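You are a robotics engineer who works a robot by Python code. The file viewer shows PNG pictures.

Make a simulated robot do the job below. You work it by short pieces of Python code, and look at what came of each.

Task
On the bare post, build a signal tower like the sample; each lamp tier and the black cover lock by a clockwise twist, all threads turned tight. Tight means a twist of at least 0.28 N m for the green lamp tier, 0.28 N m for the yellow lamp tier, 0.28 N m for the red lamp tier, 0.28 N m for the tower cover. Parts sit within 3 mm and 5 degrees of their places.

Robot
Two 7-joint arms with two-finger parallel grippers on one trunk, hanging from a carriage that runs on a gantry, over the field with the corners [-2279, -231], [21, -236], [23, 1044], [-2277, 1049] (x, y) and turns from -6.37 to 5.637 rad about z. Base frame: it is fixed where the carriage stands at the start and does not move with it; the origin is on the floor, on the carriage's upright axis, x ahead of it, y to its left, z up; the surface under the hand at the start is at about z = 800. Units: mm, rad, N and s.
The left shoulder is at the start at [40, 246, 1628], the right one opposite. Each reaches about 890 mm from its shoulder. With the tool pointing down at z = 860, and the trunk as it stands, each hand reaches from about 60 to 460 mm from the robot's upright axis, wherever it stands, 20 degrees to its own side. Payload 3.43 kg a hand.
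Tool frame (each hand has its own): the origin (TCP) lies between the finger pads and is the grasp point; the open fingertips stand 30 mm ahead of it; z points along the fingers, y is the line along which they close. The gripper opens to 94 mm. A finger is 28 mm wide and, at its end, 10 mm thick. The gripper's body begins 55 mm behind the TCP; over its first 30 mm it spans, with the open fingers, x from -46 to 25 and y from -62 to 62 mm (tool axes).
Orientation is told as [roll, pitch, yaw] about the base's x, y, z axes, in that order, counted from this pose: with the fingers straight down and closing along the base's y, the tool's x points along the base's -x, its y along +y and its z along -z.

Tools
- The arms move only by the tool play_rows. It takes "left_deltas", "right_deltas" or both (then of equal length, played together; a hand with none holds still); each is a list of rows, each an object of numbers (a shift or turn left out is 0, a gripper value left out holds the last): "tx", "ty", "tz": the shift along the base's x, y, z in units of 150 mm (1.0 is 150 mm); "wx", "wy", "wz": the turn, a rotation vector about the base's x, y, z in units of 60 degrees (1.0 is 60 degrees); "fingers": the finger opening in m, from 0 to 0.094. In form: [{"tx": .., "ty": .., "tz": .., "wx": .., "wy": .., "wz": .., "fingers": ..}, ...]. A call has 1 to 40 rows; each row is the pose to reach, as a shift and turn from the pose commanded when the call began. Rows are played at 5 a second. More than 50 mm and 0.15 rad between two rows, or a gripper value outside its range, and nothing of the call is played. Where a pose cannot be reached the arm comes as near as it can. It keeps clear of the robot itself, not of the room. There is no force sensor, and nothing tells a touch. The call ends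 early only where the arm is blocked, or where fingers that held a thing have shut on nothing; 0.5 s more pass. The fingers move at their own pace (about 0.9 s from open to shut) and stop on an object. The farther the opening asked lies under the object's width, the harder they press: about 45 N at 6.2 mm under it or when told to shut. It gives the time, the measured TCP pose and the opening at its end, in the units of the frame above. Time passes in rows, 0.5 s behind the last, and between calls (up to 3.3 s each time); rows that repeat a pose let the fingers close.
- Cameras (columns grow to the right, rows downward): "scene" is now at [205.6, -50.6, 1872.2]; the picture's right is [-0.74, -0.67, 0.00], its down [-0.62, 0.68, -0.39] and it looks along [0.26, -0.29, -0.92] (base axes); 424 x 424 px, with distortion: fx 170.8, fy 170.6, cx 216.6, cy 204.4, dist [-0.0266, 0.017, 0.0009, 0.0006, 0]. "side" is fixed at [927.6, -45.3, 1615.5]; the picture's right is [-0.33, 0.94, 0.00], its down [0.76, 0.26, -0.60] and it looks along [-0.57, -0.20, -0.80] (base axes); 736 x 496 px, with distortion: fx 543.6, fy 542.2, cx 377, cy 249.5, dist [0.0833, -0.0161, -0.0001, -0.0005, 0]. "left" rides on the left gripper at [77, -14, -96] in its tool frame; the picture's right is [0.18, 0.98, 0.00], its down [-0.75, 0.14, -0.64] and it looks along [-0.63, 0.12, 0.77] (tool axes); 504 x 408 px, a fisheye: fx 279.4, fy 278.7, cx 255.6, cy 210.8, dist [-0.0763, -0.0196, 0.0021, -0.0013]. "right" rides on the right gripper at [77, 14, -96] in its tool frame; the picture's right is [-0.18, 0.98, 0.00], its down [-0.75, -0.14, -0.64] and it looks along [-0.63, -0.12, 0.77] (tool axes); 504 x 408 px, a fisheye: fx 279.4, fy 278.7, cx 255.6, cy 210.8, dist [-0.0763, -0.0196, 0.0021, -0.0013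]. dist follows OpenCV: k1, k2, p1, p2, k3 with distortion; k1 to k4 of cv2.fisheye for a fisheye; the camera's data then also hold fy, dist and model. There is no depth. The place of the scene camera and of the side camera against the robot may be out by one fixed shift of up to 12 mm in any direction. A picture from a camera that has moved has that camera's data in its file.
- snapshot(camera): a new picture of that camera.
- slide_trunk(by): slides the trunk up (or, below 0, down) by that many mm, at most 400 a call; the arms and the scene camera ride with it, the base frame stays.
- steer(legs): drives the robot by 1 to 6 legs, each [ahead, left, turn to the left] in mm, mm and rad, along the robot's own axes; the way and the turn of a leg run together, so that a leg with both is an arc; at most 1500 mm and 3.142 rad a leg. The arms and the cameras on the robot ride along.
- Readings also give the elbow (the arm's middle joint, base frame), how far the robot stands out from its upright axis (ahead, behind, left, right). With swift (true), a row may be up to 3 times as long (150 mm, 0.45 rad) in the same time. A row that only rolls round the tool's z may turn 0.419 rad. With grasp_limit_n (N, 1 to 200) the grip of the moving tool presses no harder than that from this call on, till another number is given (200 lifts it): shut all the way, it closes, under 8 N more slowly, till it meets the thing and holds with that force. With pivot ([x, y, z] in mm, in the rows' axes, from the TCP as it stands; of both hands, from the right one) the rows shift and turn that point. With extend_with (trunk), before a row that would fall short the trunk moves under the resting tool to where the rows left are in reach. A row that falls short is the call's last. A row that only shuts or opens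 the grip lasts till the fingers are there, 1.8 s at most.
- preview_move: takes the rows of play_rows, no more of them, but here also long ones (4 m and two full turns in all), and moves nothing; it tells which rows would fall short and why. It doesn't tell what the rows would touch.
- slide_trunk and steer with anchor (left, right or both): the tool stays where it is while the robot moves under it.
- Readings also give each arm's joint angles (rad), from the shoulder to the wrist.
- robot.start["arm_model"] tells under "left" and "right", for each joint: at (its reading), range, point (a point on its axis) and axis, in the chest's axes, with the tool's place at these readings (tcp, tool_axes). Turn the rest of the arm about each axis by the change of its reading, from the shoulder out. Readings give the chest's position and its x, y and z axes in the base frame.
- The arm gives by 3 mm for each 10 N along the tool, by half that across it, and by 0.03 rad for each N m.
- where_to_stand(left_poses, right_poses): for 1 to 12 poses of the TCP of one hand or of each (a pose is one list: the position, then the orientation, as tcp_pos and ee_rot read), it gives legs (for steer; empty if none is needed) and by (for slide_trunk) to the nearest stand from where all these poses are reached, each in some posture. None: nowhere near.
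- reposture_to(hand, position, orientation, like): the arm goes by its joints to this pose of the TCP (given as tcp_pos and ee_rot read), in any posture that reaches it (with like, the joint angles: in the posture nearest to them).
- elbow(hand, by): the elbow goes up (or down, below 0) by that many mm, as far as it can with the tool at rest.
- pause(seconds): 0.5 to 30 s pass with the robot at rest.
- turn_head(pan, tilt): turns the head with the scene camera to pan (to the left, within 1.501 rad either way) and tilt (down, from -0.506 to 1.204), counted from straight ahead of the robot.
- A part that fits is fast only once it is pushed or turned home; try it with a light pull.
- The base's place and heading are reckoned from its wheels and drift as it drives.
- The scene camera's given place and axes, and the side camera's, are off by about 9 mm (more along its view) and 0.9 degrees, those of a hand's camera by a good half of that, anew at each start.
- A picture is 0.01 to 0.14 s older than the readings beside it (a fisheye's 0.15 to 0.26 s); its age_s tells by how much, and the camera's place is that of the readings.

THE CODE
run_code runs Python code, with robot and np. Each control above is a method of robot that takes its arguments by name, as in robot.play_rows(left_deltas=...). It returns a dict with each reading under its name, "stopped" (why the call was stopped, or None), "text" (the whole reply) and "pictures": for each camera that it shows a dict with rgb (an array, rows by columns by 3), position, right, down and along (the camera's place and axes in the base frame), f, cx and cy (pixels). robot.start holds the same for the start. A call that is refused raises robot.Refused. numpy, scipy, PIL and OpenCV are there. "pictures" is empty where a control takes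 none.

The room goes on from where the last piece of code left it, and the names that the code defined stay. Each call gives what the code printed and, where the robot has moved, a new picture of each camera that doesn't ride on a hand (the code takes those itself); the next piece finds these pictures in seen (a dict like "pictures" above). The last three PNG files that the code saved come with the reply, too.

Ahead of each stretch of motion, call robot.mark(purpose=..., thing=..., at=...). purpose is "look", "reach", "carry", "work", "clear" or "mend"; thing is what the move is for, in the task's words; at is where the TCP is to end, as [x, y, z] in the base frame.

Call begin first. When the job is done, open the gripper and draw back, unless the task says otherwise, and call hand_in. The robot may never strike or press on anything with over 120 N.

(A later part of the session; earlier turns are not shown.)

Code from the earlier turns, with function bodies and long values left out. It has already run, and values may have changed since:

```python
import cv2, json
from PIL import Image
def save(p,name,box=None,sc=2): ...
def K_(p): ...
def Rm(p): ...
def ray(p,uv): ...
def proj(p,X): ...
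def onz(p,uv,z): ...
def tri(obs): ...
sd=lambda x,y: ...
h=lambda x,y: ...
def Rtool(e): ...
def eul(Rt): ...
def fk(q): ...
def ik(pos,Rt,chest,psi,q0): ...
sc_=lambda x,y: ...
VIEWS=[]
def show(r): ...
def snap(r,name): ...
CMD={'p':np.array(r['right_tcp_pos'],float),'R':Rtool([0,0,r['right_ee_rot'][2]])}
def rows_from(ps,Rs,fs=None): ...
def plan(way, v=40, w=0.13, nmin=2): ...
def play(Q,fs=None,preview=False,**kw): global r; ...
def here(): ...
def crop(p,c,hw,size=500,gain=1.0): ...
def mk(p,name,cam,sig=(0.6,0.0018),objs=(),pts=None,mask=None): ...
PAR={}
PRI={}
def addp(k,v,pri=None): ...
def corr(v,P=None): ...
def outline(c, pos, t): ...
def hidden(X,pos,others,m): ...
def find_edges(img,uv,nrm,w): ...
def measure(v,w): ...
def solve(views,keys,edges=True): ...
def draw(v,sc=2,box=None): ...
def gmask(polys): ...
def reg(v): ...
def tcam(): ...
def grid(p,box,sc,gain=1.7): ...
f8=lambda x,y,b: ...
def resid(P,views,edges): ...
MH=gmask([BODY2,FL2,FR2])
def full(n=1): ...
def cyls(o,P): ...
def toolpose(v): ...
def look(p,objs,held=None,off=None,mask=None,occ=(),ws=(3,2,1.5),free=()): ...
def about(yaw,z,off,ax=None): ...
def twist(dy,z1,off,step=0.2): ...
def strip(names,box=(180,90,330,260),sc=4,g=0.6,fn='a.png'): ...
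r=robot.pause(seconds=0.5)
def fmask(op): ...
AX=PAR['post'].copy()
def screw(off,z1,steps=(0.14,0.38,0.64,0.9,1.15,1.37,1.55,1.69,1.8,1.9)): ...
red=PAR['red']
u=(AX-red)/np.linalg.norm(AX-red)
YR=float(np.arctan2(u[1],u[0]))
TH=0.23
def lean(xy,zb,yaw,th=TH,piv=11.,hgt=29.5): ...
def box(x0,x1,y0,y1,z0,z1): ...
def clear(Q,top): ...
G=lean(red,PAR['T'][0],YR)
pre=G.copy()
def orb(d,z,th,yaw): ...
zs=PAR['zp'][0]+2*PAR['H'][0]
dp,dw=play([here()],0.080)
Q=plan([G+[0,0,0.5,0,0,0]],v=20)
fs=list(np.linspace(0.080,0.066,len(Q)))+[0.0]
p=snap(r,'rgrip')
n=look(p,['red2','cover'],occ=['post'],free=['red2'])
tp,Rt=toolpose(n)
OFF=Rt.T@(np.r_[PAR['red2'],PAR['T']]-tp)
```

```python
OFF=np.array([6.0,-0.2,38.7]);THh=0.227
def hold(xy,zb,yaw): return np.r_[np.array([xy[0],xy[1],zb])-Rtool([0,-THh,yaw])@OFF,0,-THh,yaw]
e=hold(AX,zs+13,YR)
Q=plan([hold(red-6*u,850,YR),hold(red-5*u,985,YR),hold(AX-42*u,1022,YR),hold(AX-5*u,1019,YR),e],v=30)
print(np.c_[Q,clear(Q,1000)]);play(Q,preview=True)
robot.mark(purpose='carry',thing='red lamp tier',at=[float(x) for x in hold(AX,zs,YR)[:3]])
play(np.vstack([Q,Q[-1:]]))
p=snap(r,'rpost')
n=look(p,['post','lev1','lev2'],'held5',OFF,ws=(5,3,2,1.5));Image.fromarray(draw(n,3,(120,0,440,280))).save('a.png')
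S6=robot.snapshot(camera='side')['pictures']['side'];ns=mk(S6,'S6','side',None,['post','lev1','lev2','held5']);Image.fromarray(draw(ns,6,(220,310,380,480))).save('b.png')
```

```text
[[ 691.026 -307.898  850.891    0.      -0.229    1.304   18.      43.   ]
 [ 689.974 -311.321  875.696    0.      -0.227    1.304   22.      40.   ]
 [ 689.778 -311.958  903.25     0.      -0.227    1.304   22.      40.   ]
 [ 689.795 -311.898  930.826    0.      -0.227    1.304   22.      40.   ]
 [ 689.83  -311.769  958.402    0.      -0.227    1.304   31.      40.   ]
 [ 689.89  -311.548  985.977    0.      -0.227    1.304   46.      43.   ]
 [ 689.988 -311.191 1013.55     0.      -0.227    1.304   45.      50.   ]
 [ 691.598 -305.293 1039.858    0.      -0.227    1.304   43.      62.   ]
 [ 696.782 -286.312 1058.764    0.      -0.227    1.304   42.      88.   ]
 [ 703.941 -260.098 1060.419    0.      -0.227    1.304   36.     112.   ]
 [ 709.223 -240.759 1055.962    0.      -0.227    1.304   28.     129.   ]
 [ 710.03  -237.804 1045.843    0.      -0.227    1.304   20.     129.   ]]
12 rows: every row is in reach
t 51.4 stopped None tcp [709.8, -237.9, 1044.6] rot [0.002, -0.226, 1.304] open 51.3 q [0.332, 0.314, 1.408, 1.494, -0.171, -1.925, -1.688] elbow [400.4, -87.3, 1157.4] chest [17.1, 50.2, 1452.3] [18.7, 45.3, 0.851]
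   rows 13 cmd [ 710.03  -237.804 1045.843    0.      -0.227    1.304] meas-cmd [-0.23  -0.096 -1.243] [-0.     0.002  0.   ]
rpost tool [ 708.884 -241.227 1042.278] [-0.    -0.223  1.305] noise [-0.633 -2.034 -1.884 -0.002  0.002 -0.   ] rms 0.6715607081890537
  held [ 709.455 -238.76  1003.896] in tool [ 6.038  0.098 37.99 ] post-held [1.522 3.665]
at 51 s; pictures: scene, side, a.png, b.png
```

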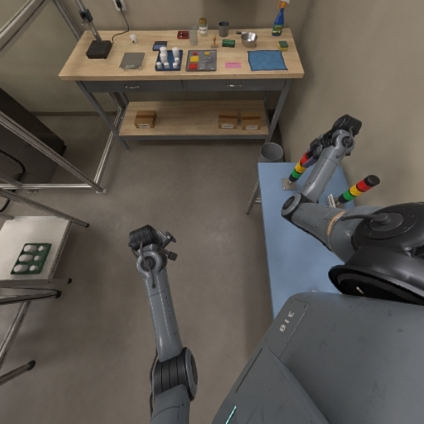

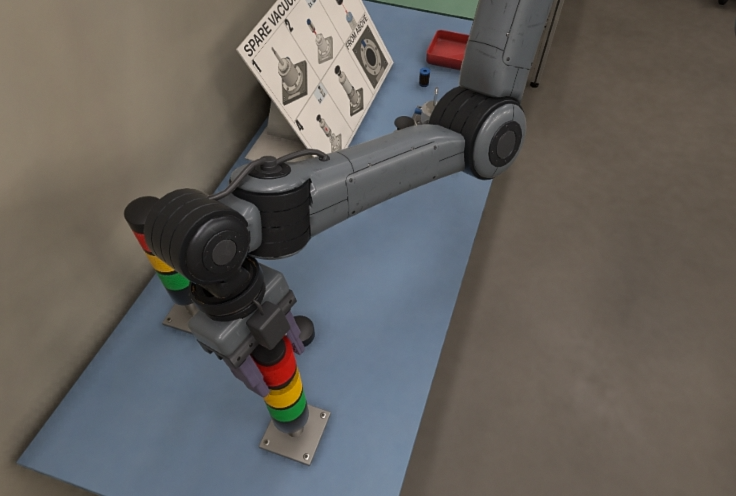

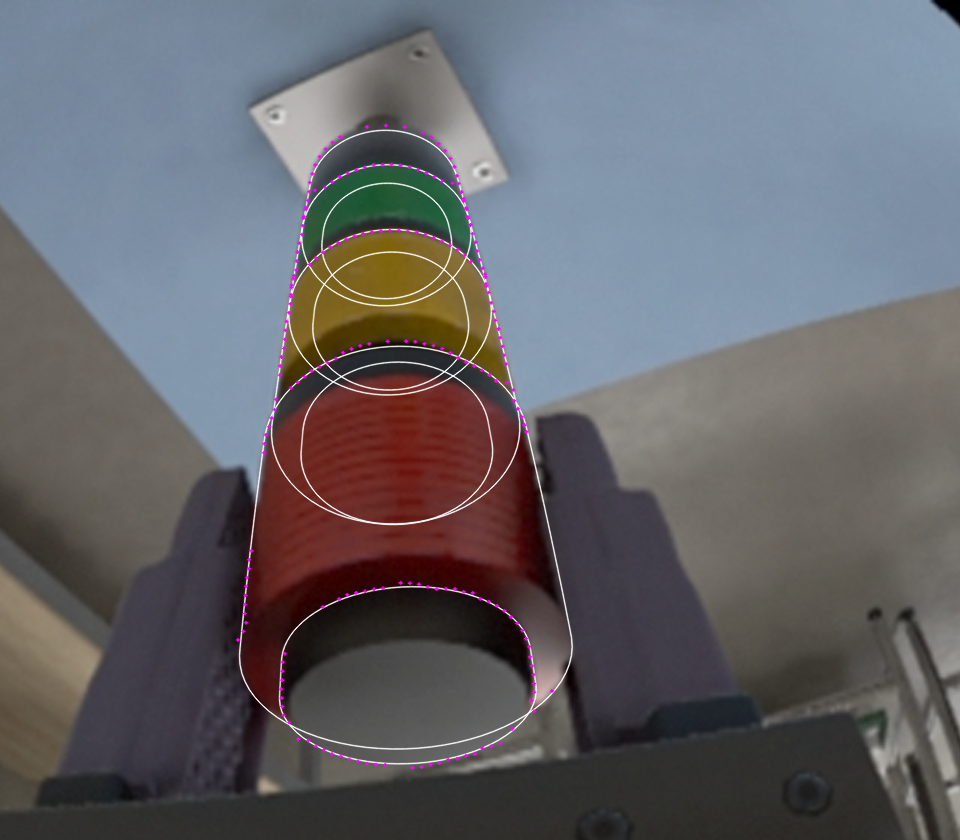

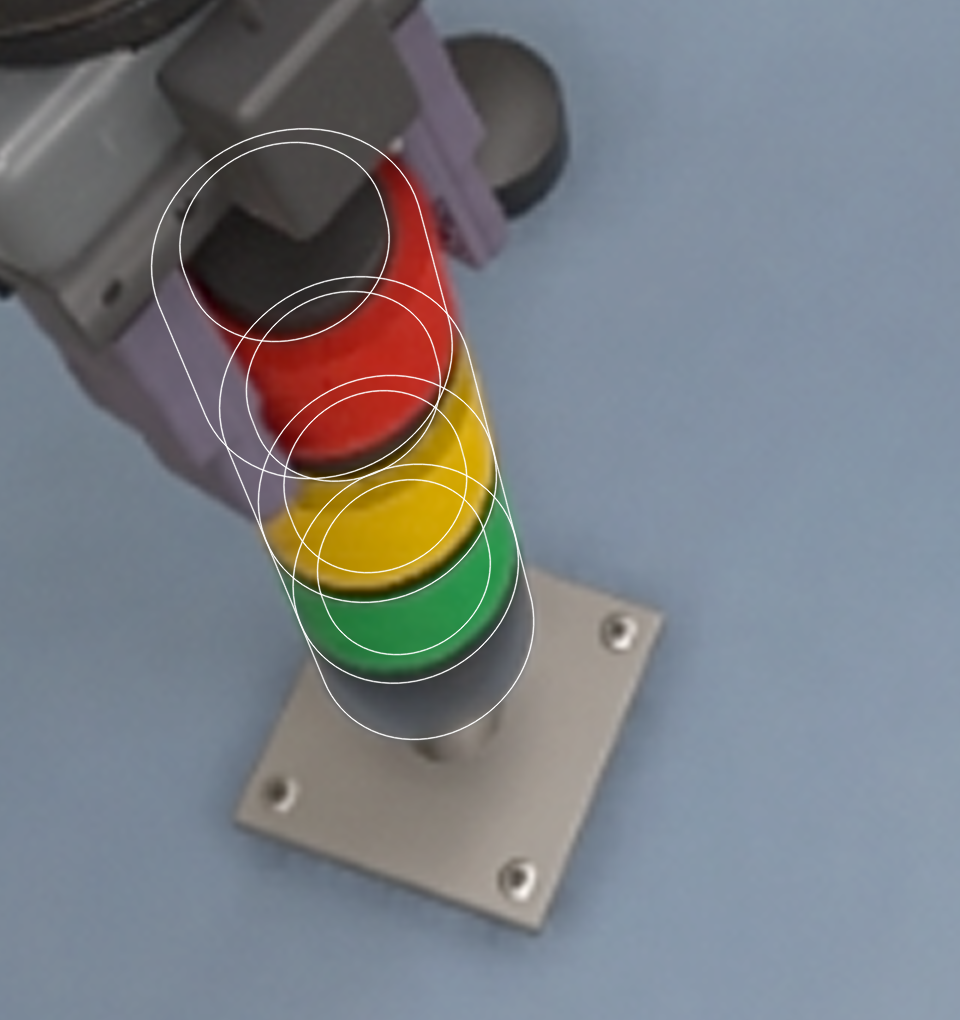

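```python
addp('hb',6,2)
_cy1=cyls
def cyls(o,P):
    c=_cy1(o,P)
    if len(c)==2 and o!='post':
        x,y,R_,z0,z1=c[0];hb=P['hb'][0]
        return [(x,y,R_,z0+hb,z1),c[1],(x,y,R_,z0,z0+hb)]
    return c
def meas2(v,w,ring=True):
    measure(v,w)
    if not ring: v['E']=[e for e in v['E'] if e[1]!=2]
Vd={v['name']:v for v in VIEWS}
# ring height from the grip picture
ng=mk(Vd['rgrip'],'rgrip','right',(0.8,.002),['red2','cover'],None,MH)
for w in (2,1.5): meas2(ng,w);solve([ng],['hb','red2','v_rgrip'])
print('hb',PAR['hb'])
n=mk(Vd['rpost'],'rpost','right',(0.8,.002),['post','lev1','lev2','held5'],None,MH);reg(n)
tp,Rt=toolpose(n);addp('held5',tp+Rt@OFF,50)
m=np.zeros(S6['rgb'].shape[:2],np.uint8);cv2.fillPoly(m,[(np.array([(0,0),(560,0),(560,270),(455,275),(425,170),(380,170),(300,250),(200,250),(305,480),(270,540),(0,400)])/6+[220,310]).astype(np.int32)],1)
ns=mk(S6,'S6','side',None,['post','lev1','lev2','held5'],None,m)
for w in (2,1.5,1.2,1.2):
    meas2(n,w);n['E']=[e for e in n['E'] if e[1]!=2 or e[0]=='held5'];solve([n],['v_rpost','held5'])
tp,Rt=toolpose(n);print('hand only',tp,PAR['v_rpost'],PAR['held5'],PAR['post']-PAR['held5'][:2],Rt.T@(PAR['held5']-tp))
Image.fromarray(draw(n,4,(150,0,360,280))).save('a.png')
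# tilt of the held part
nt=mk(Vd['rpost'],'rtilt','right',(20,.1),['held5'],None,MH);reg(nt)
for w in (2,1.5,1.5): meas2(nt,w);sv=solve([nt],['v_rtilt'])
print('tilt',-PAR['v_rtilt'][3:],sv)
ns['sig']=(2,.0001);reg(ns);keep=PAR['held5'].copy();PRI['held5']=(keep.copy(),np.array([50,50,0.5]))
for w in (1.5,1.2,1.2): meas2(ns,w,False);solve([ns],['v_S6','held5'])
print('side only',PAR['v_S6'],PAR['held5'],PAR['post']-PAR['held5'][:2])
Image.fromarray(draw(ns,6,(220,310,380,480))).save('b.png')
```

```text
hb [8.543]
hand only [ 709.422 -240.139 1047.694] [-0.011 -0.857  3.676 -0.003  0.003 -0.   ] [ 710.148 -237.43  1009.169] [0.829 2.335] [ 5.751 -0.018 38.198]
tilt [ 0.009 -0.007  0.001] {'v_rtilt': array([8.246, 3.685, 0.202, 0.002, 0.002, 0.089])}
side only [-0.277 -0.073 -0.267  0.    -0.    -0.   ] [ 710.31  -235.91  1009.169] [0.667 0.816]
at 51 s; pictures: a.png, b.png
```

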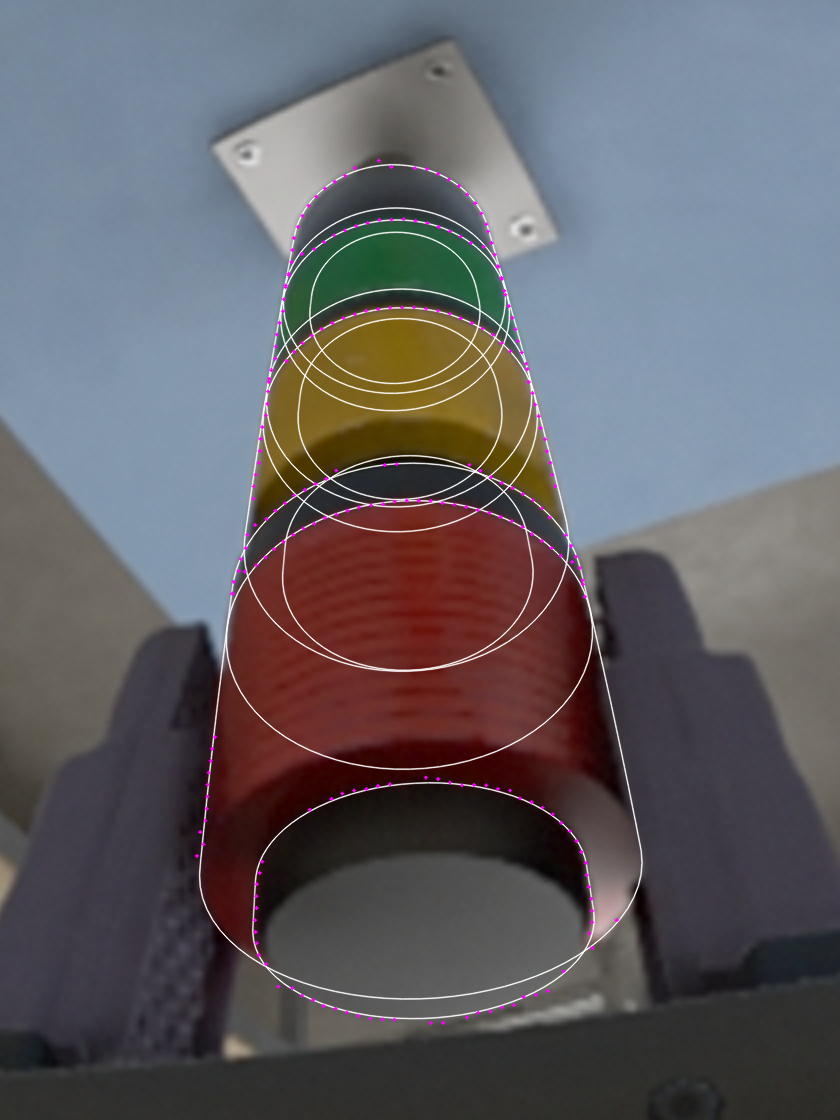

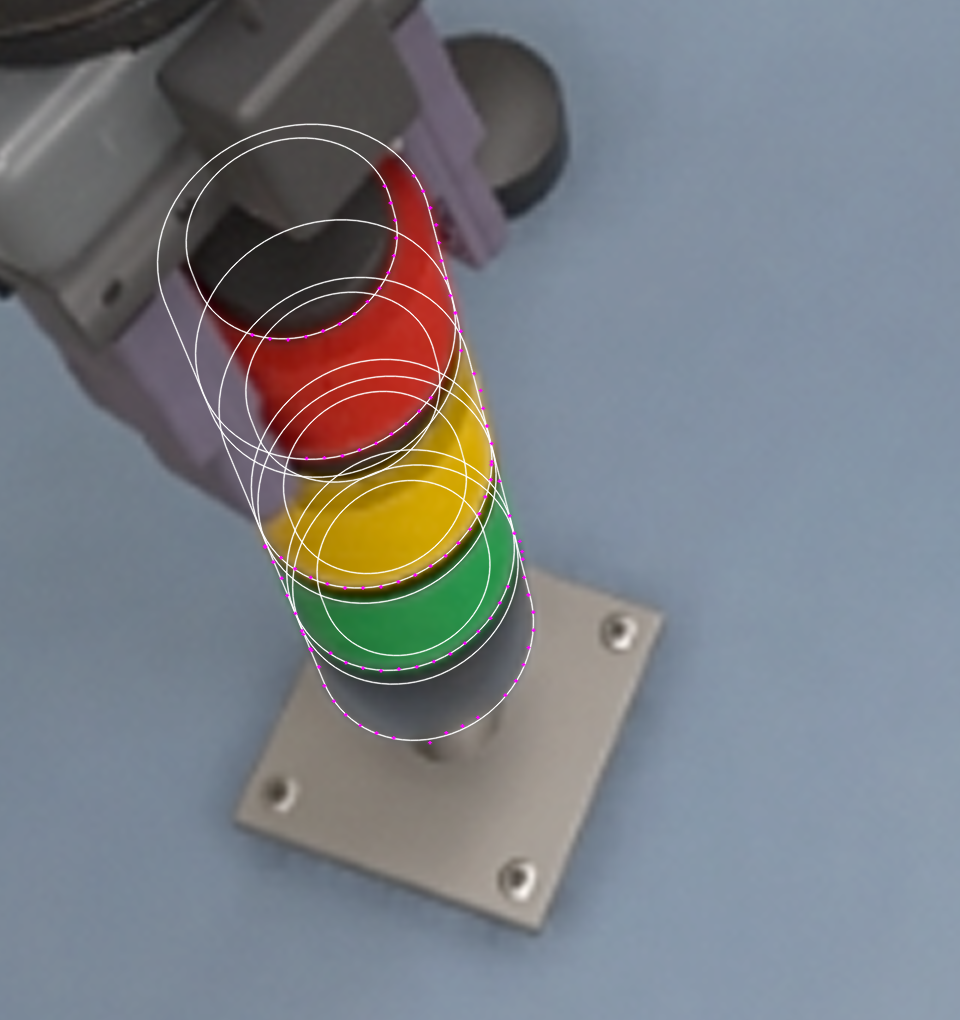

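```python
OFF=np.array([5.9,-0.1,38.4])
A2=AX+[0.5,0.9];tgt=hold(A2,zs+0.4,YR)
st=np.cumsum([0.08]+[0.145]*11+[0.125,0.1])
TW=[hold(AX+np.array([0.5,0.9])*(1-a/1.9),zs+0.4,YR-a) for a in st]
Q=plan([tgt],v=6);play(np.vstack([Q,TW]),preview=True)
robot.mark(purpose='carry',thing='red lamp tier',at=[float(x) for x in tgt[:3]])
dp,dw=play(Q);p=snap(r,'rseat')
gap=dp[2]+0.4;print('gap',gap)
ok='every row' in robot.preview_move(right_deltas=rows_from(np.array(TW)[:,:3],[Rtool(q[3:]) for q in TW]))['text']
if gap<4.5 and ok:
    robot.mark(purpose='work',thing='red lamp tier',at=[float(x) for x in TW[-1][:3]])
    play(TW);p=snap(r,'rt1');strip(['rseat','rt1'],box=(180,20,330,270),sc=4)
```

```text
18 rows: every row is in reach
t 52.2 stopped None tcp [710.4, -236.4, 1036.1] rot [0.004, -0.228, 1.304] open 51.2 q [0.328, 0.309, 1.408, 1.471, -0.173, -1.901, -1.686] elbow [398.3, -87.2, 1159.1] chest [17.6, 50.3, 1452.5] [18.7, 45.4, 0.851]
   rows 4 cmd [ 710.618 -236.959 1032.928    0.      -0.227    1.304] meas-cmd [-0.218  0.559  3.172] [0.002 0.003 0.001]
gap 3.571802369125089
t 55.7 stopped None tcp [710.7, -235.1, 1033.5] rot [-0.004, -0.229, -0.576] open 49.9 q [0.0, 0.318, 0.908, 1.616, 0.668, -1.698, -0.136] elbow [340.5, -152.8, 1136.4] chest [17.2, 50.3, 1451.7] [18.7, 45.3, 0.851]
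   rows 14 cmd [ 708.638 -233.388 1032.928    0.      -0.227   -0.596] meas-cmd [ 2.062 -1.712  0.572] [-0.004  0.     0.019]
at 56 s; pictures: scene, side, a.png
```

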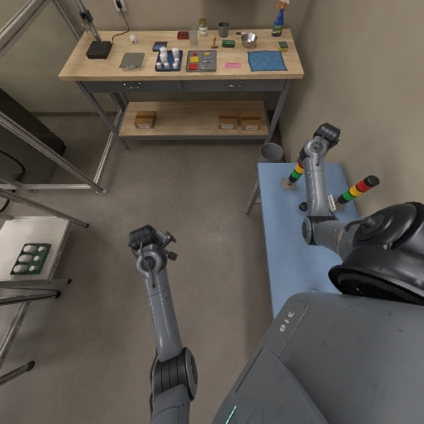

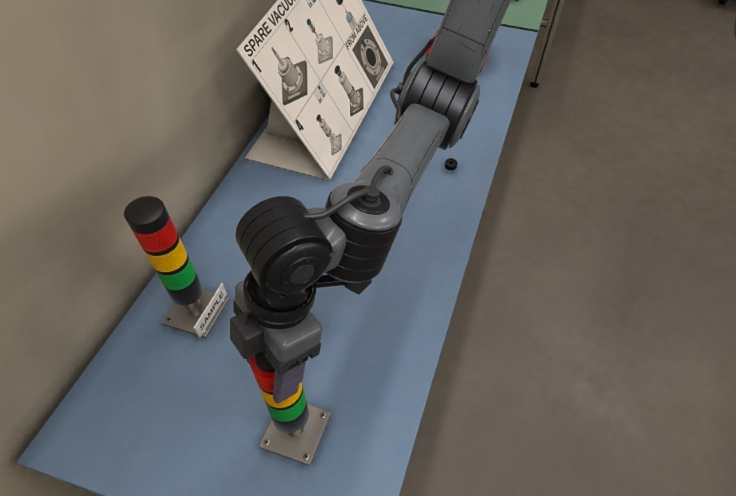

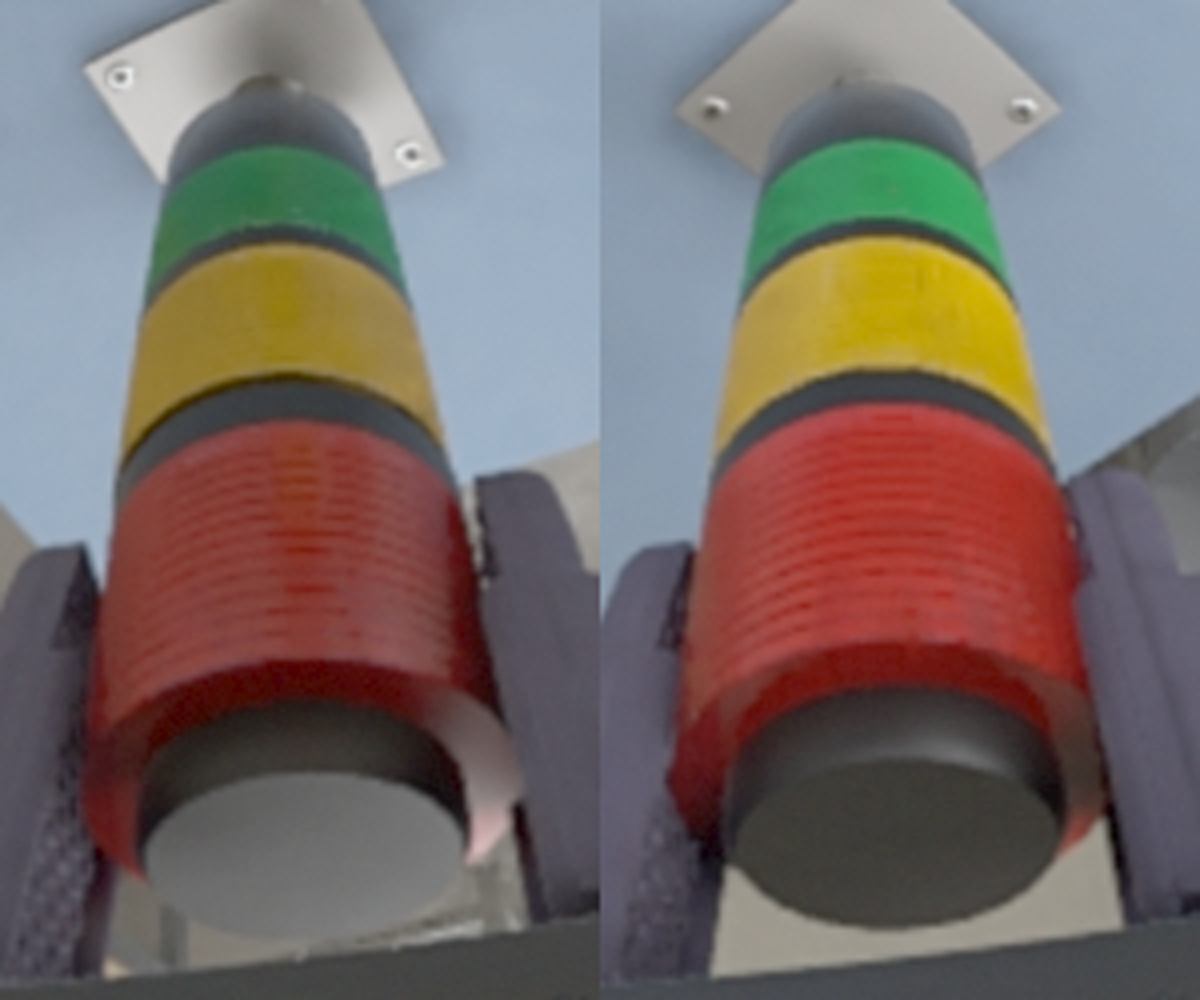

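```python
cx,cy=PAR['cover']
robot.mark(purpose='clear',thing='red lamp tier',at=[660,-215,1030])
y_before=r['right_ee_rot'][2]
dp,dw=play([here()],0.080);print('spring-back',y_before-r['right_ee_rot'][2])
Q=plan([orb(58,1028,0.18,-0.38),[598,-243,965,0,-0.09,0.0],[cx+2,cy+4,888,0,-0.01,0.33],[cx,cy,862,0,0,0.4]],v=36,w=0.14)
cl=clear(Q,1048);print(np.c_[Q,cl])
pv=lambda Q:robot.preview_move(right_deltas=rows_from(np.array(Q)[:,:3],[Rtool(q[3:]) for q in Q]))['text']
t=pv(Q);print(t)
if abs(dw[2])<0.009 and cl.min()>8 and 'every row' in t:
    robot.mark(purpose='reach',thing='tower cover',at=[float(cx),float(cy),832])
    play(np.vstack([Q,Q[-1:]]))
    p=snap(r,'ocov');addp('cover2',PAR['cover'],50)
    n=look(p,['cover2'],mask=fmask(80),free=['cover2'],ws=(5,3,2,1.5));Image.fromarray(draw(n,2)).save('a.png')
    S7=robot.snapshot(camera='side')['pictures']['side'];ns=mk(S7,'S7','side',None,['lev3','cover']);Image.fromarray(draw(ns,6,(220,290,380,480))).save('b.png')
```

```text
t 56.6 stopped None tcp [709.9, -234.2, 1031.1] rot [-0.002, -0.23, -0.596] open 79.7 q [-0.005, 0.318, 0.899, 1.62, 0.677, -1.698, -0.119] elbow [339.2, -150.6, 1134.5] chest [17.4, 51.4, 1452.5] [18.7, 45.4, 0.851]
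   rows 1 cmd [ 708.638 -233.388 1032.928   -0.      -0.227   -0.596] meas-cmd [ 1.262 -0.812 -1.828] [-0.003 -0.001 -0.001]
spring-back 0.020000000000000018
[[ 695.327 -226.15  1032.588   -0.      -0.216   -0.546   14.     187.   ]
 [ 668.236 -215.124 1029.904   -0.      -0.192   -0.434   23.     187.   ]
 [ 643.664 -215.28  1022.345    0.      -0.163   -0.307   37.     180.   ]
 [ 622.679 -224.29  1002.305    0.      -0.134   -0.181   30.     166.   ]
 [ 605.183 -236.886  976.89     0.      -0.104   -0.058   41.     151.   ]
 [ 590.187 -251.352  951.619    0.      -0.073    0.067   55.     134.   ]
 [ 577.625 -269.722  926.8      0.      -0.043    0.182   63.     108.   ]
 [ 568.454 -286.001  899.288    0.      -0.017    0.291   59.      88.   ]
 [ 565.153 -292.259  874.721    0.      -0.004    0.368   58.      82.   ]
 [ 564.503 -293.719  862.       0.       0.       0.4     58.      81.   ]]
every row is in reach
t 59.6 stopped None tcp [562.8, -294.5, 861.2] rot [0.006, 0.003, 0.403] open 79.7 q [0.0, 0.03, 1.431, 1.449, -0.051, -1.485, -0.929] elbow [265.5, -103.4, 1116.4] chest [16.8, 51.8, 1453.0] [18.7, 45.3, 0.851]
   rows 11 cmd [ 564.503 -293.719  862.       0.       0.       0.4  ] meas-cmd [-1.703 -0.781 -0.8  ] [0.004 0.005 0.003]
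ocov tool [ 563.647 -293.837  860.512] [0.008 0.005 0.403] noise [ 0.    -0.    -2.133  0.     0.001 -0.   ] rms 0.2547483435180049
   cover2 [ 564.63 -292.3 ]
at 60 s; pictures: scene, side, a.png, b.png
```

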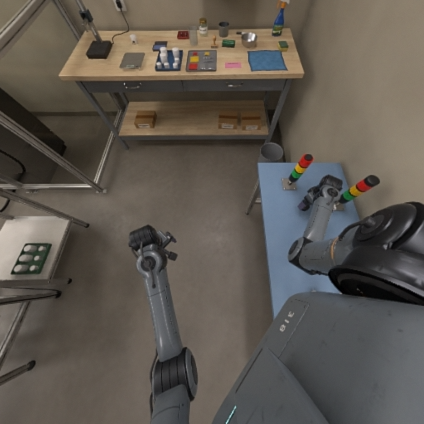

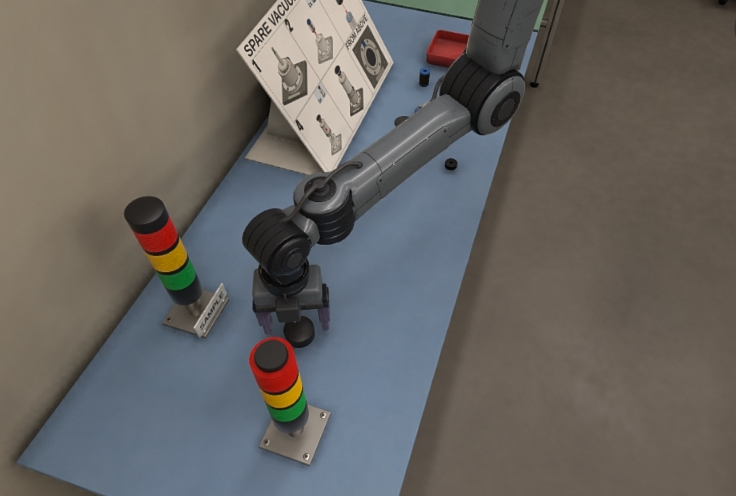

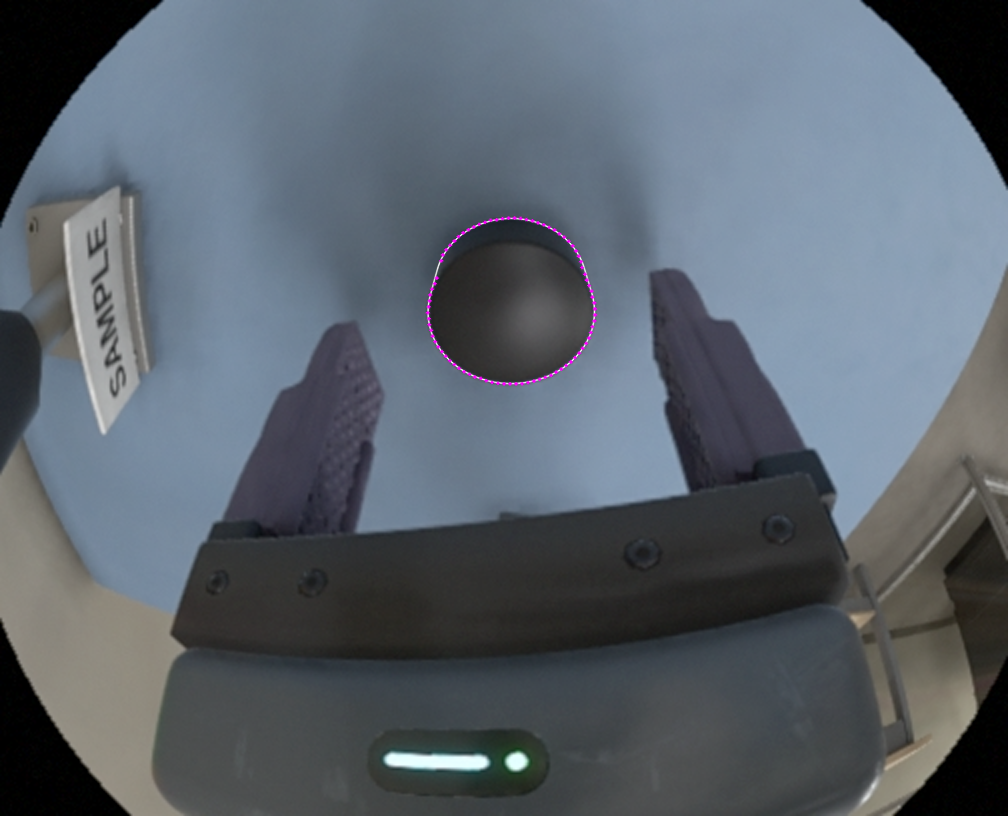

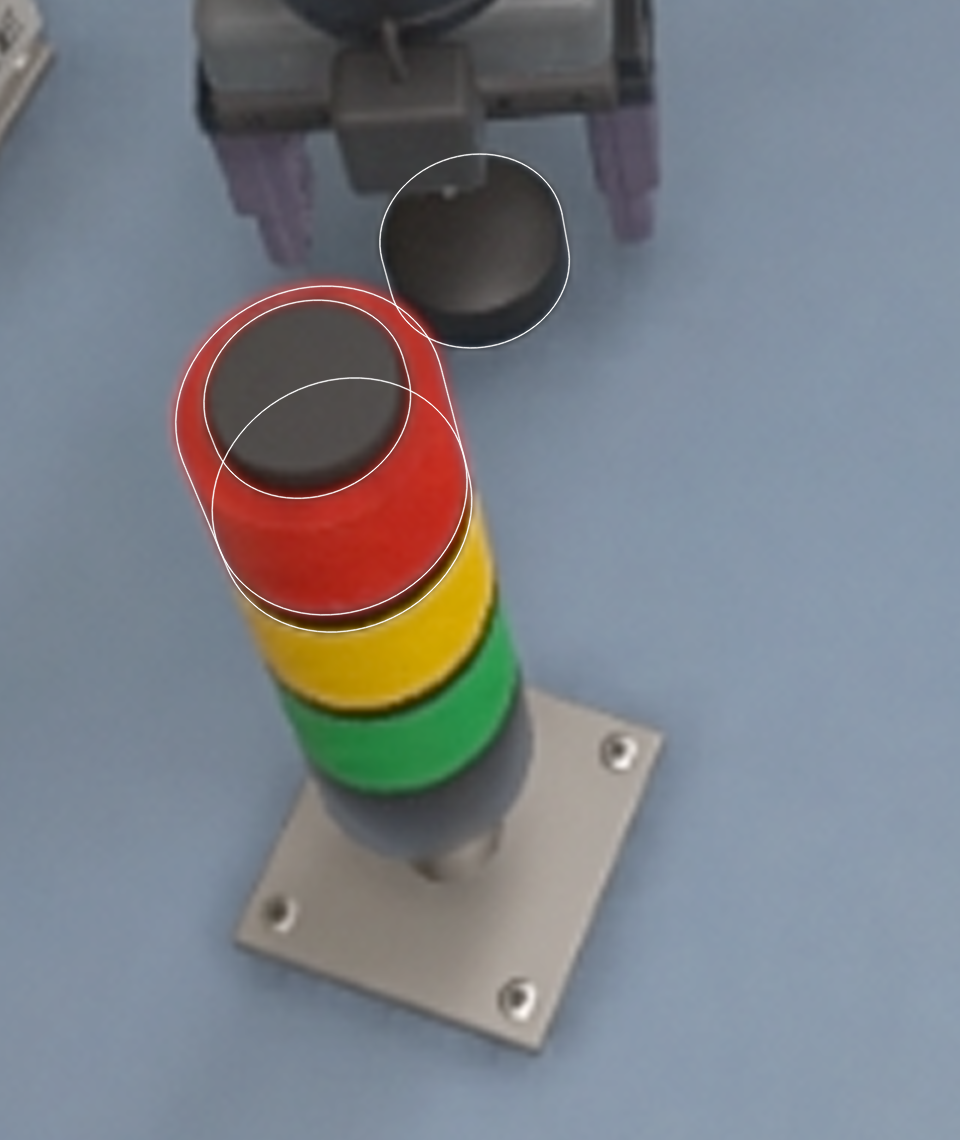

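```python
robot.mark(purpose='reach',thing='tower cover',at=[float(cx),float(cy),832])
Q=plan([[cx+0.5,cy+0.5,832.7,0,0,0.4]],v=14)
fs=list(np.linspace(0.076,0.064,len(Q)))+[0.0]
play(np.vstack([Q,Q[-1:]]),fs,grasp_limit_n=27)
p=snap(r,'cgrip')
n=look(p,['cover2'],free=['cover2']);Image.fromarray(draw(n,2)).save('a.png')
tp,Rt=toolpose(n);OFF=Rt.T@(np.r_[PAR['cover2'],PAR['T']]-tp);print(OFF)
if 47<r['right_opening']<53 and np.hypot(*OFF[:2])<3:
    robot.mark(purpose='carry',thing='tower cover',at=[float(AX[0]),float(AX[1]),1076])
    z0=r['right_tcp_pos'][2]
    r=robot.slide_trunk(by=125);show(r)
    CMD['p']=CMD['p']+[0,0,125];print(here())
    p=snap(r,'clift');save(p,'b.png')
```

```text
t 61.4 stopped None tcp [565.0, -294.7, 831.6] rot [0.001, 0.001, 0.404] open 49.2 q [-0.002, 0.047, 1.421, 1.347, -0.047, -1.393, -0.922] elbow [268.8, -108.1, 1114.8] chest [16.8, 51.7, 1453.0] [18.7, 45.3, 0.851]
   rows 5 cmd [ 565.003 -293.219  832.7      0.       0.       0.4  ] meas-cmd [-0.003 -1.481 -1.1  ] [0.001 0.001 0.004]
cgrip tool [ 564.974 -294.294  831.123] [-0.001  0.     0.403] noise [-0.     0.    -0.881 -0.     0.001  0.   ] rms 0.25410287742040755
   cover2 [ 565.165 -294.43 ]
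[-0.122 -0.177 33.301]
t 63.5 stopped None tcp [565.2, -293.5, 956.1] rot [0.001, 0.001, 0.404] open 49.2 q [0.0, 0.047, 1.421, 1.346, -0.04, -1.393, -0.93] elbow [267.2, -107.8, 1241.3] chest [18.4, 50.9, 1577.5] [18.7, 45.3, 0.851]
[ 565.003 -293.219  957.7      0.       0.       0.4  ]
at 64 s; pictures: scene, side, a.png, b.png
```

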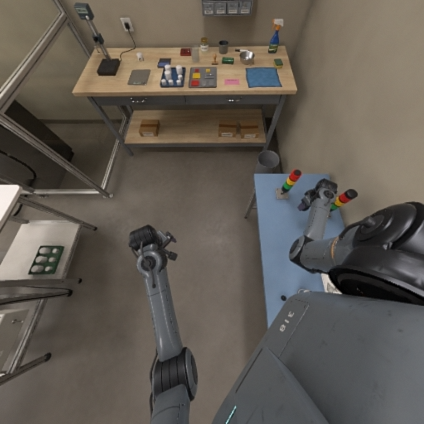

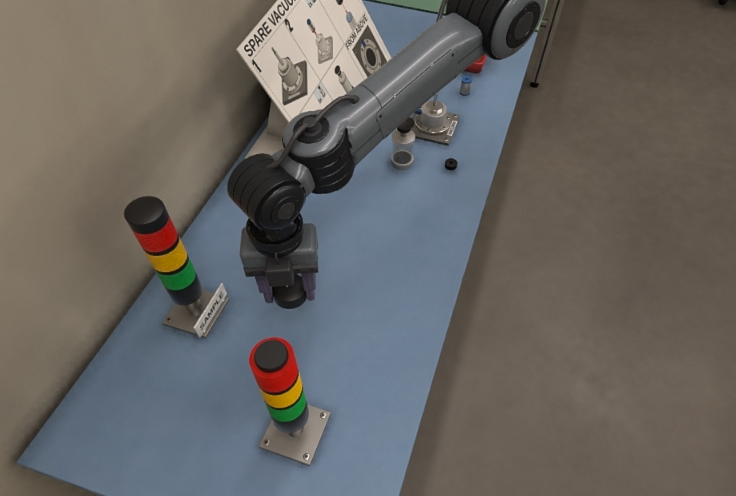

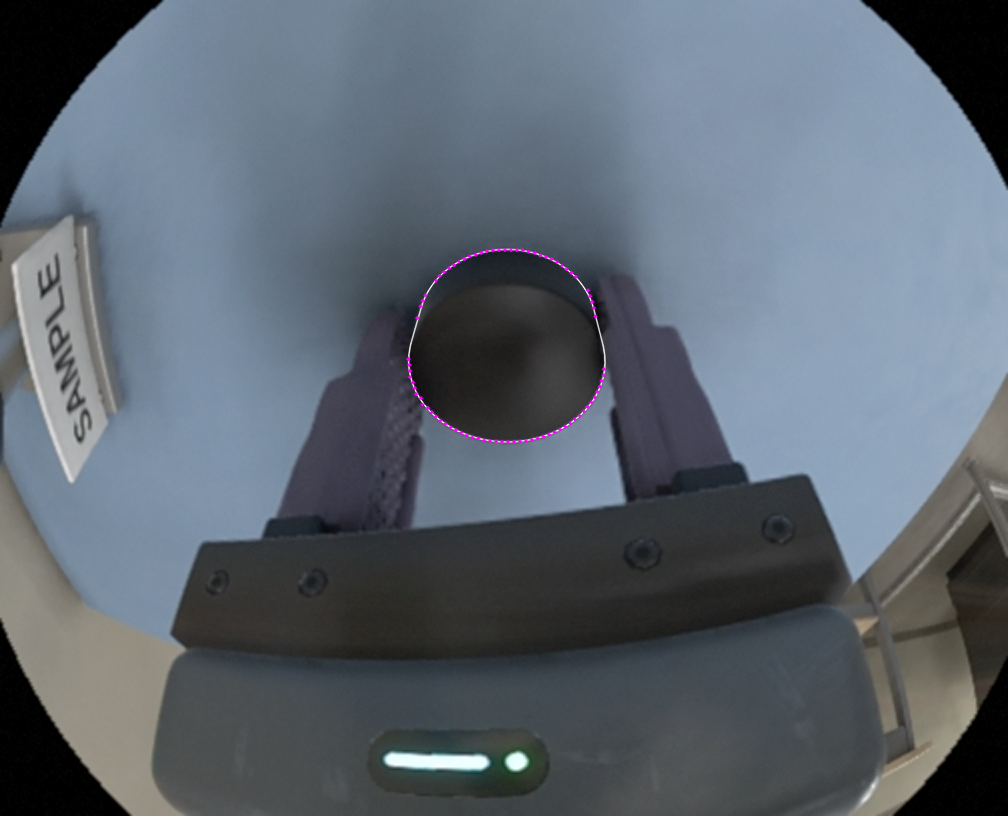

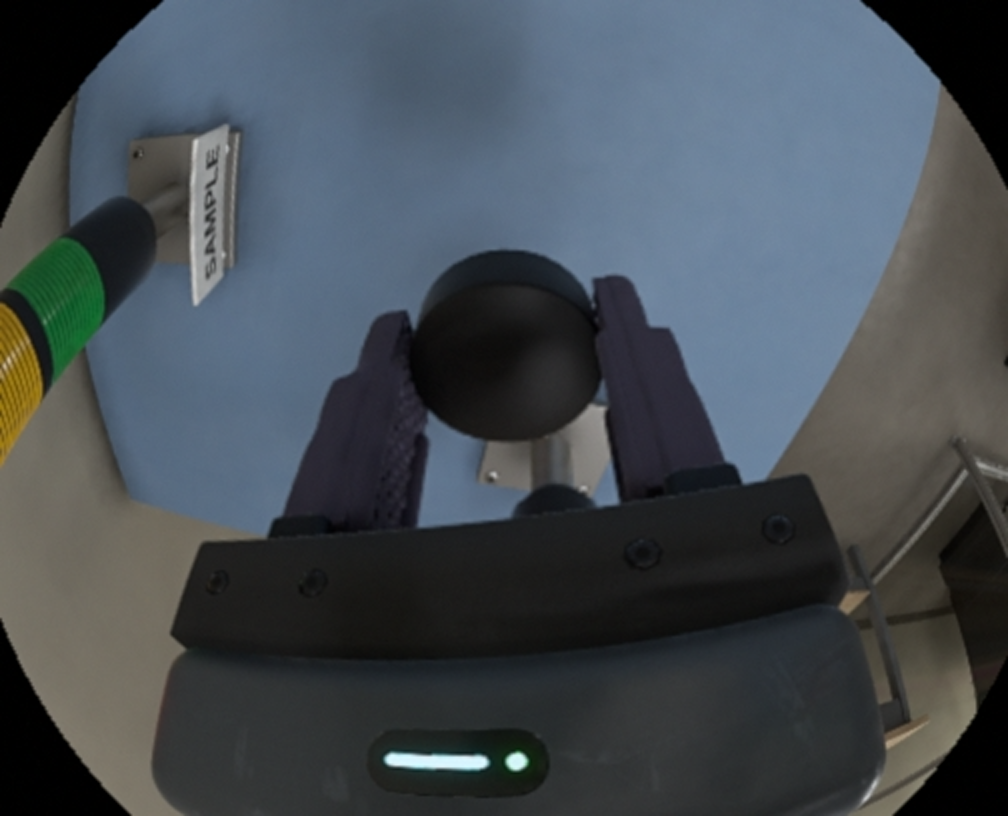

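```python
e=about(1.35,1090.5,OFF,AX+[0.5,0.6])
Q=plan([[595,-282,1055,0,0,0.72],[655,-258,1105,0,0,1.02],[e[0]-5,e[1]-2,1101,0,0,1.28],e],v=35,w=0.14)
cl=clear(Q,1050);print(np.c_[Q,cl])
t=pv(np.vstack([Q]+[about(1.35-a,1076,OFF) for a in np.linspace(0,2,9)]));print(t)
if 'every row' in t:
    robot.mark(purpose='carry',thing='tower cover',at=[float(AX[0]),float(AX[1]),1076])
    play(np.vstack([Q,Q[-1:]]))
    p=snap(r,'cpost')
    n=mk(p,'cpost','right',(1.5,.002),['post','lev1','lev2','lev3','heldc'],None,MH);reg(n)
    tp,Rt=toolpose(n);addp('heldc',tp+Rt@OFF,50)
    for w in (3,2,1.5,1.2,1.2):
        meas2(n,w,False);solve([n],['v_cpost','heldc'])
    tp,Rt=toolpose(n);print('hand',tp,PAR['v_cpost'],PAR['heldc'],'post-held',PAR['post']-PAR['heldc'][:2],Rt.T@(PAR['heldc']-tp))
    Image.fromarray(draw(n,4,(150,30,360,250))).save('a.png')
```

```text
[[ 566.174 -292.89   972.128    0.       0.       0.437   85.      90.   ]
 [ 571.787 -290.87  1000.442    0.       0.       0.518   78.      92.   ]
 [ 582.404 -286.827 1030.178    0.       0.       0.618   73.     101.   ]
 [ 596.818 -281.303 1058.024    0.       0.       0.734   77.     121.   ]
 [ 616.04  -273.73  1082.202    0.       0.       0.84    53.     134.   ]
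 [ 639.923 -264.131 1100.768    0.       0.       0.948   33.     148.   ]
 [ 666.98  -253.041 1104.831    0.       0.       1.076   25.     160.   ]
 [ 694.948 -241.283 1103.093    0.       0.       1.203   23.     175.   ]
 [ 708.149 -235.82  1099.182    0.       0.       1.301   22.     178.   ]
 [ 711.277 -234.575 1090.5      0.       0.       1.35    17.     174.   ]]
every row is in reach
t 66.0 stopped None tcp [709.6, -234.7, 1089.4] rot [-0.004, -0.002, 1.353] open 49.2 q [0.157, 0.318, 1.239, 1.328, -0.403, -1.682, -1.353] elbow [369.5, -122.4, 1270.3] chest [18.5, 50.9, 1577.5] [18.7, 45.3, 0.851]
   rows 11 cmd [ 711.277 -234.575 1090.5      0.       0.       1.35 ] meas-cmd [-1.677 -0.125 -1.1  ] [ 0.001 -0.004  0.003]
hand [ 709.804 -234.914 1095.035] [-0.572  0.225  5.6   -0.004  0.003  0.   ] [ 709.869 -235.311 1062.266] post-held [1.108 0.216] [ 0.335 -0.071 32.769]
at 66 s; pictures: scene, side, a.png
```

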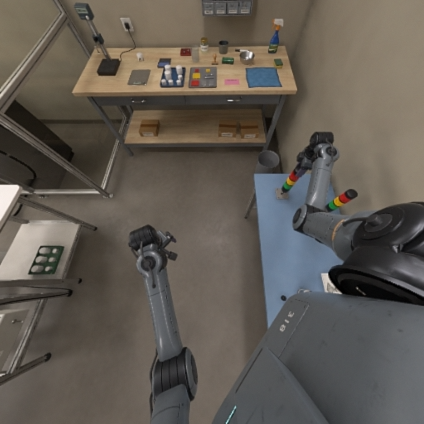

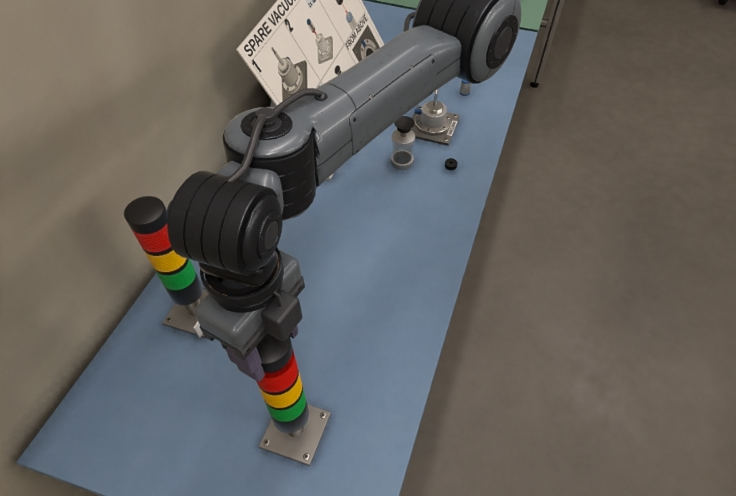

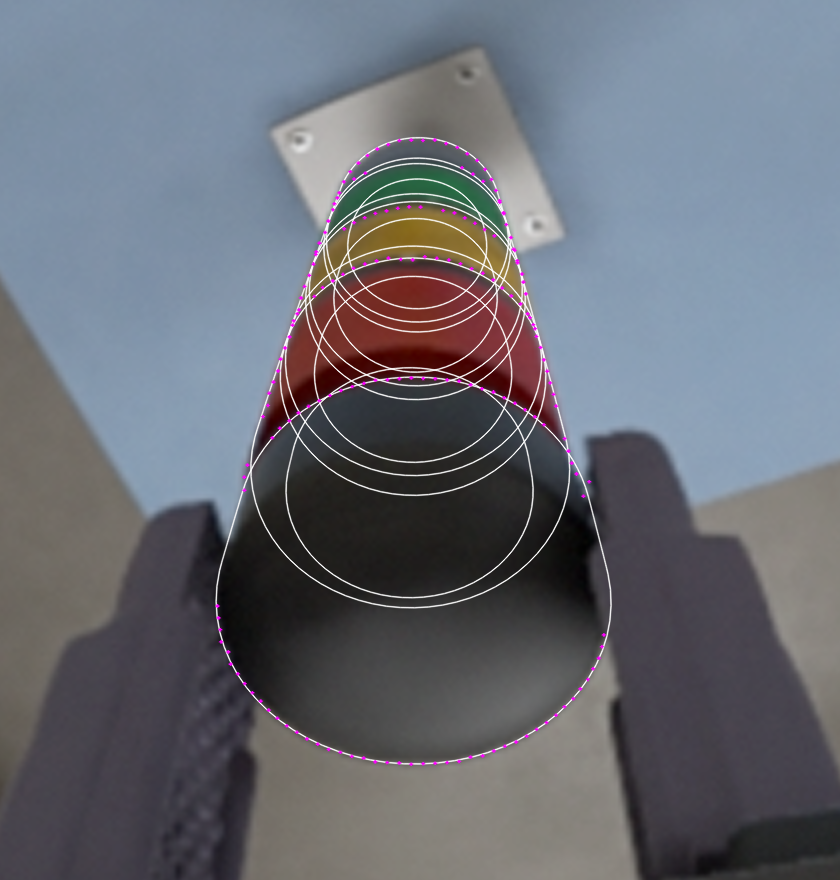

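```python
tgt=here()+[0.7,0,0,0,0,0];tgt[2]=1076.0
robot.mark(purpose='carry',thing='tower cover',at=[float(x) for x in tgt[:3]])
play(plan([tgt],v=6));p=snap(r,'cseat')
gap=r['right_tcp_pos'][2]-OFF[2]-1042.4;print('gap',gap)
if gap<4.5:
    robot.mark(purpose='work',thing='tower cover',at=[float(AX[0]),float(AX[1]),1076])
    AX=AX+[0.5,0.3]
    screw(OFF,1075.8);p=snap(r,'ct1');strip(['cseat','ct1'],box=(180,50,330,240),sc=5)
```

```text
t 67.0 stopped None tcp [711.5, -233.9, 1078.1] rot [0.0, 0.0, 1.35] open 49.2 q [0.15, 0.328, 1.229, 1.288, -0.396, -1.653, -1.346] elbow [369.8, -128.0, 1270.4] chest [18.6, 50.9, 1577.8] [18.7, 45.4, 0.851]
   rows 4 cmd [ 711.977 -234.575 1076.       0.       0.       1.35 ] meas-cmd [-0.477  0.675  2.1  ] [0. 0. 0.]
gap 2.3990765947521595
t 69.4 stopped None tcp [710.3, -233.7, 1076.5] rot [-0.001, -0.002, -0.534] open 48.4 q [0.148, 0.33, 1.042, 1.279, 0.478, -1.642, -0.161] elbow [372.7, -121.8, 1271.0] chest [18.5, 50.9, 1577.5] [18.7, 45.3, 0.851]
   rows 10 cmd [ 711.465 -234.58  1075.8      0.       0.      -0.55 ] meas-cmd [-1.165  0.88   0.7  ] [-0.002 -0.001  0.016]
at 69 s; pictures: scene, side, a.png
```

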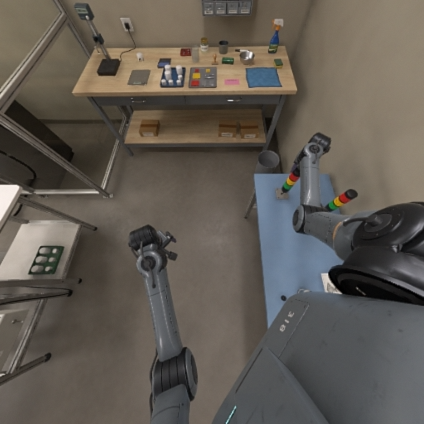

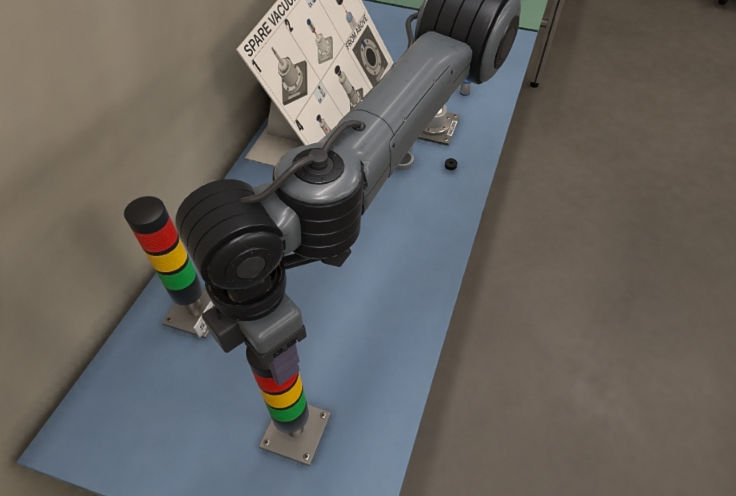

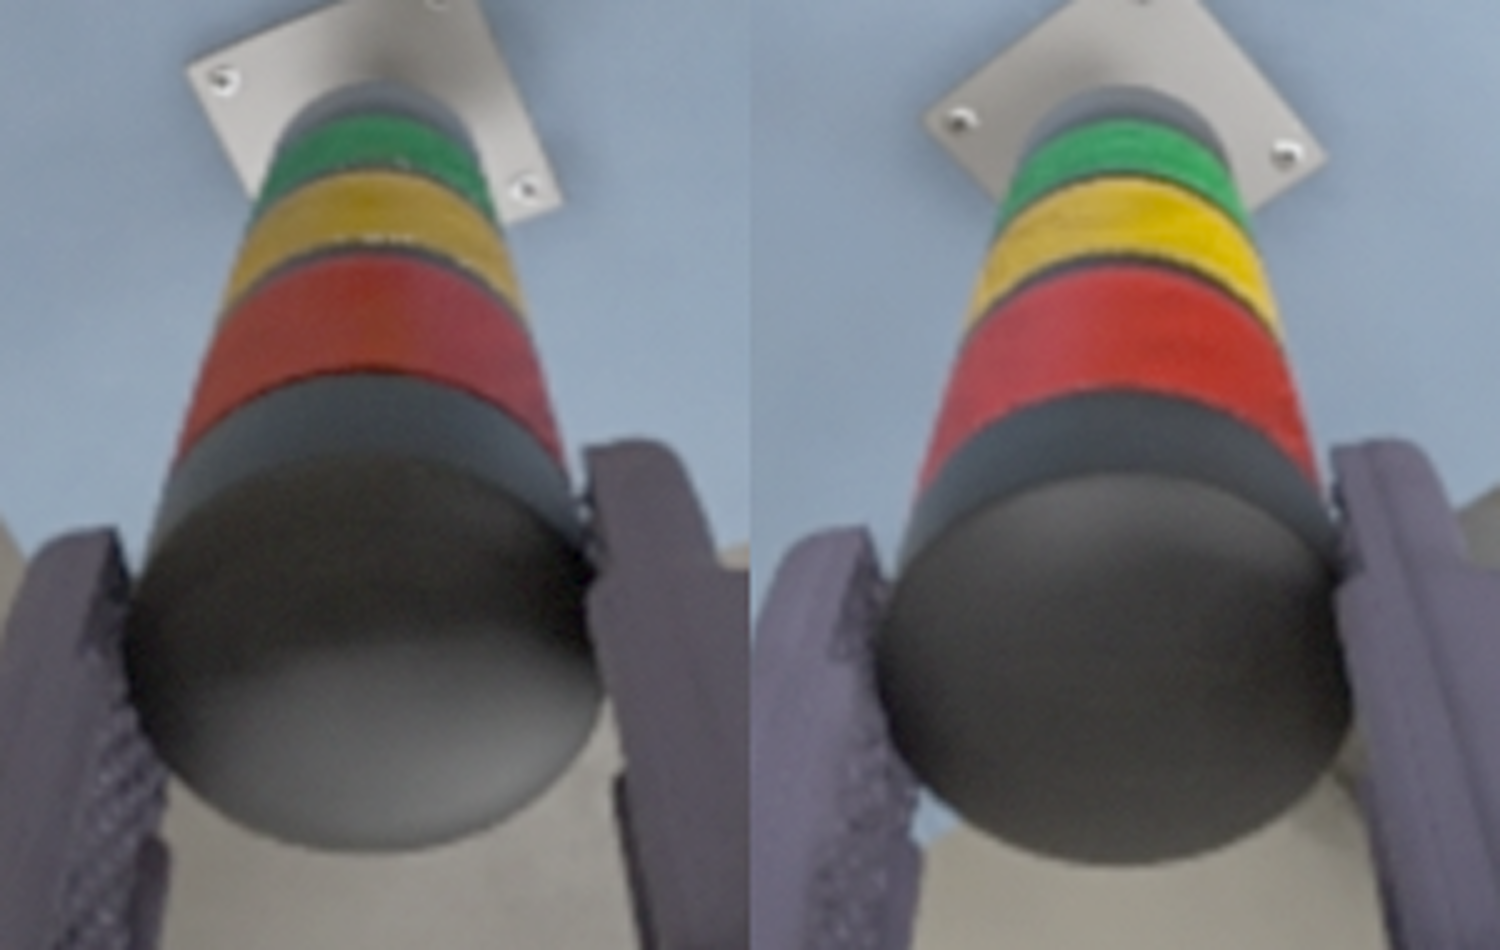

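```python
c=here();robot.mark(purpose='work',thing='tower cover',at=[float(c[0]),float(c[1]),float(c[2]+5)])
play([c+[0,0,2.5,0,0,0],c+[0,0,5,0,0,0]])
p=snap(r,'cpull');strip(['ct1','cpull'],box=(180,50,330,240),sc=5)
```

```text
t 70.1 stopped None tcp [710.2, -233.9, 1076.5] rot [0.001, -0.004, -0.542] open 48.3 q [0.15, 0.332, 1.042, 1.278, 0.48, -1.644, -0.155] elbow [371.0, -124.5, 1270.9] chest [18.1, 51.2, 1577.4] [18.7, 45.3, 0.851]
   rows 2 cmd [ 711.465 -234.58  1080.8      0.       0.      -0.55 ] meas-cmd [-1.265  0.68  -4.3  ] [-0.001 -0.004  0.008]
at 70 s; pictures: scene, side, a.png
```

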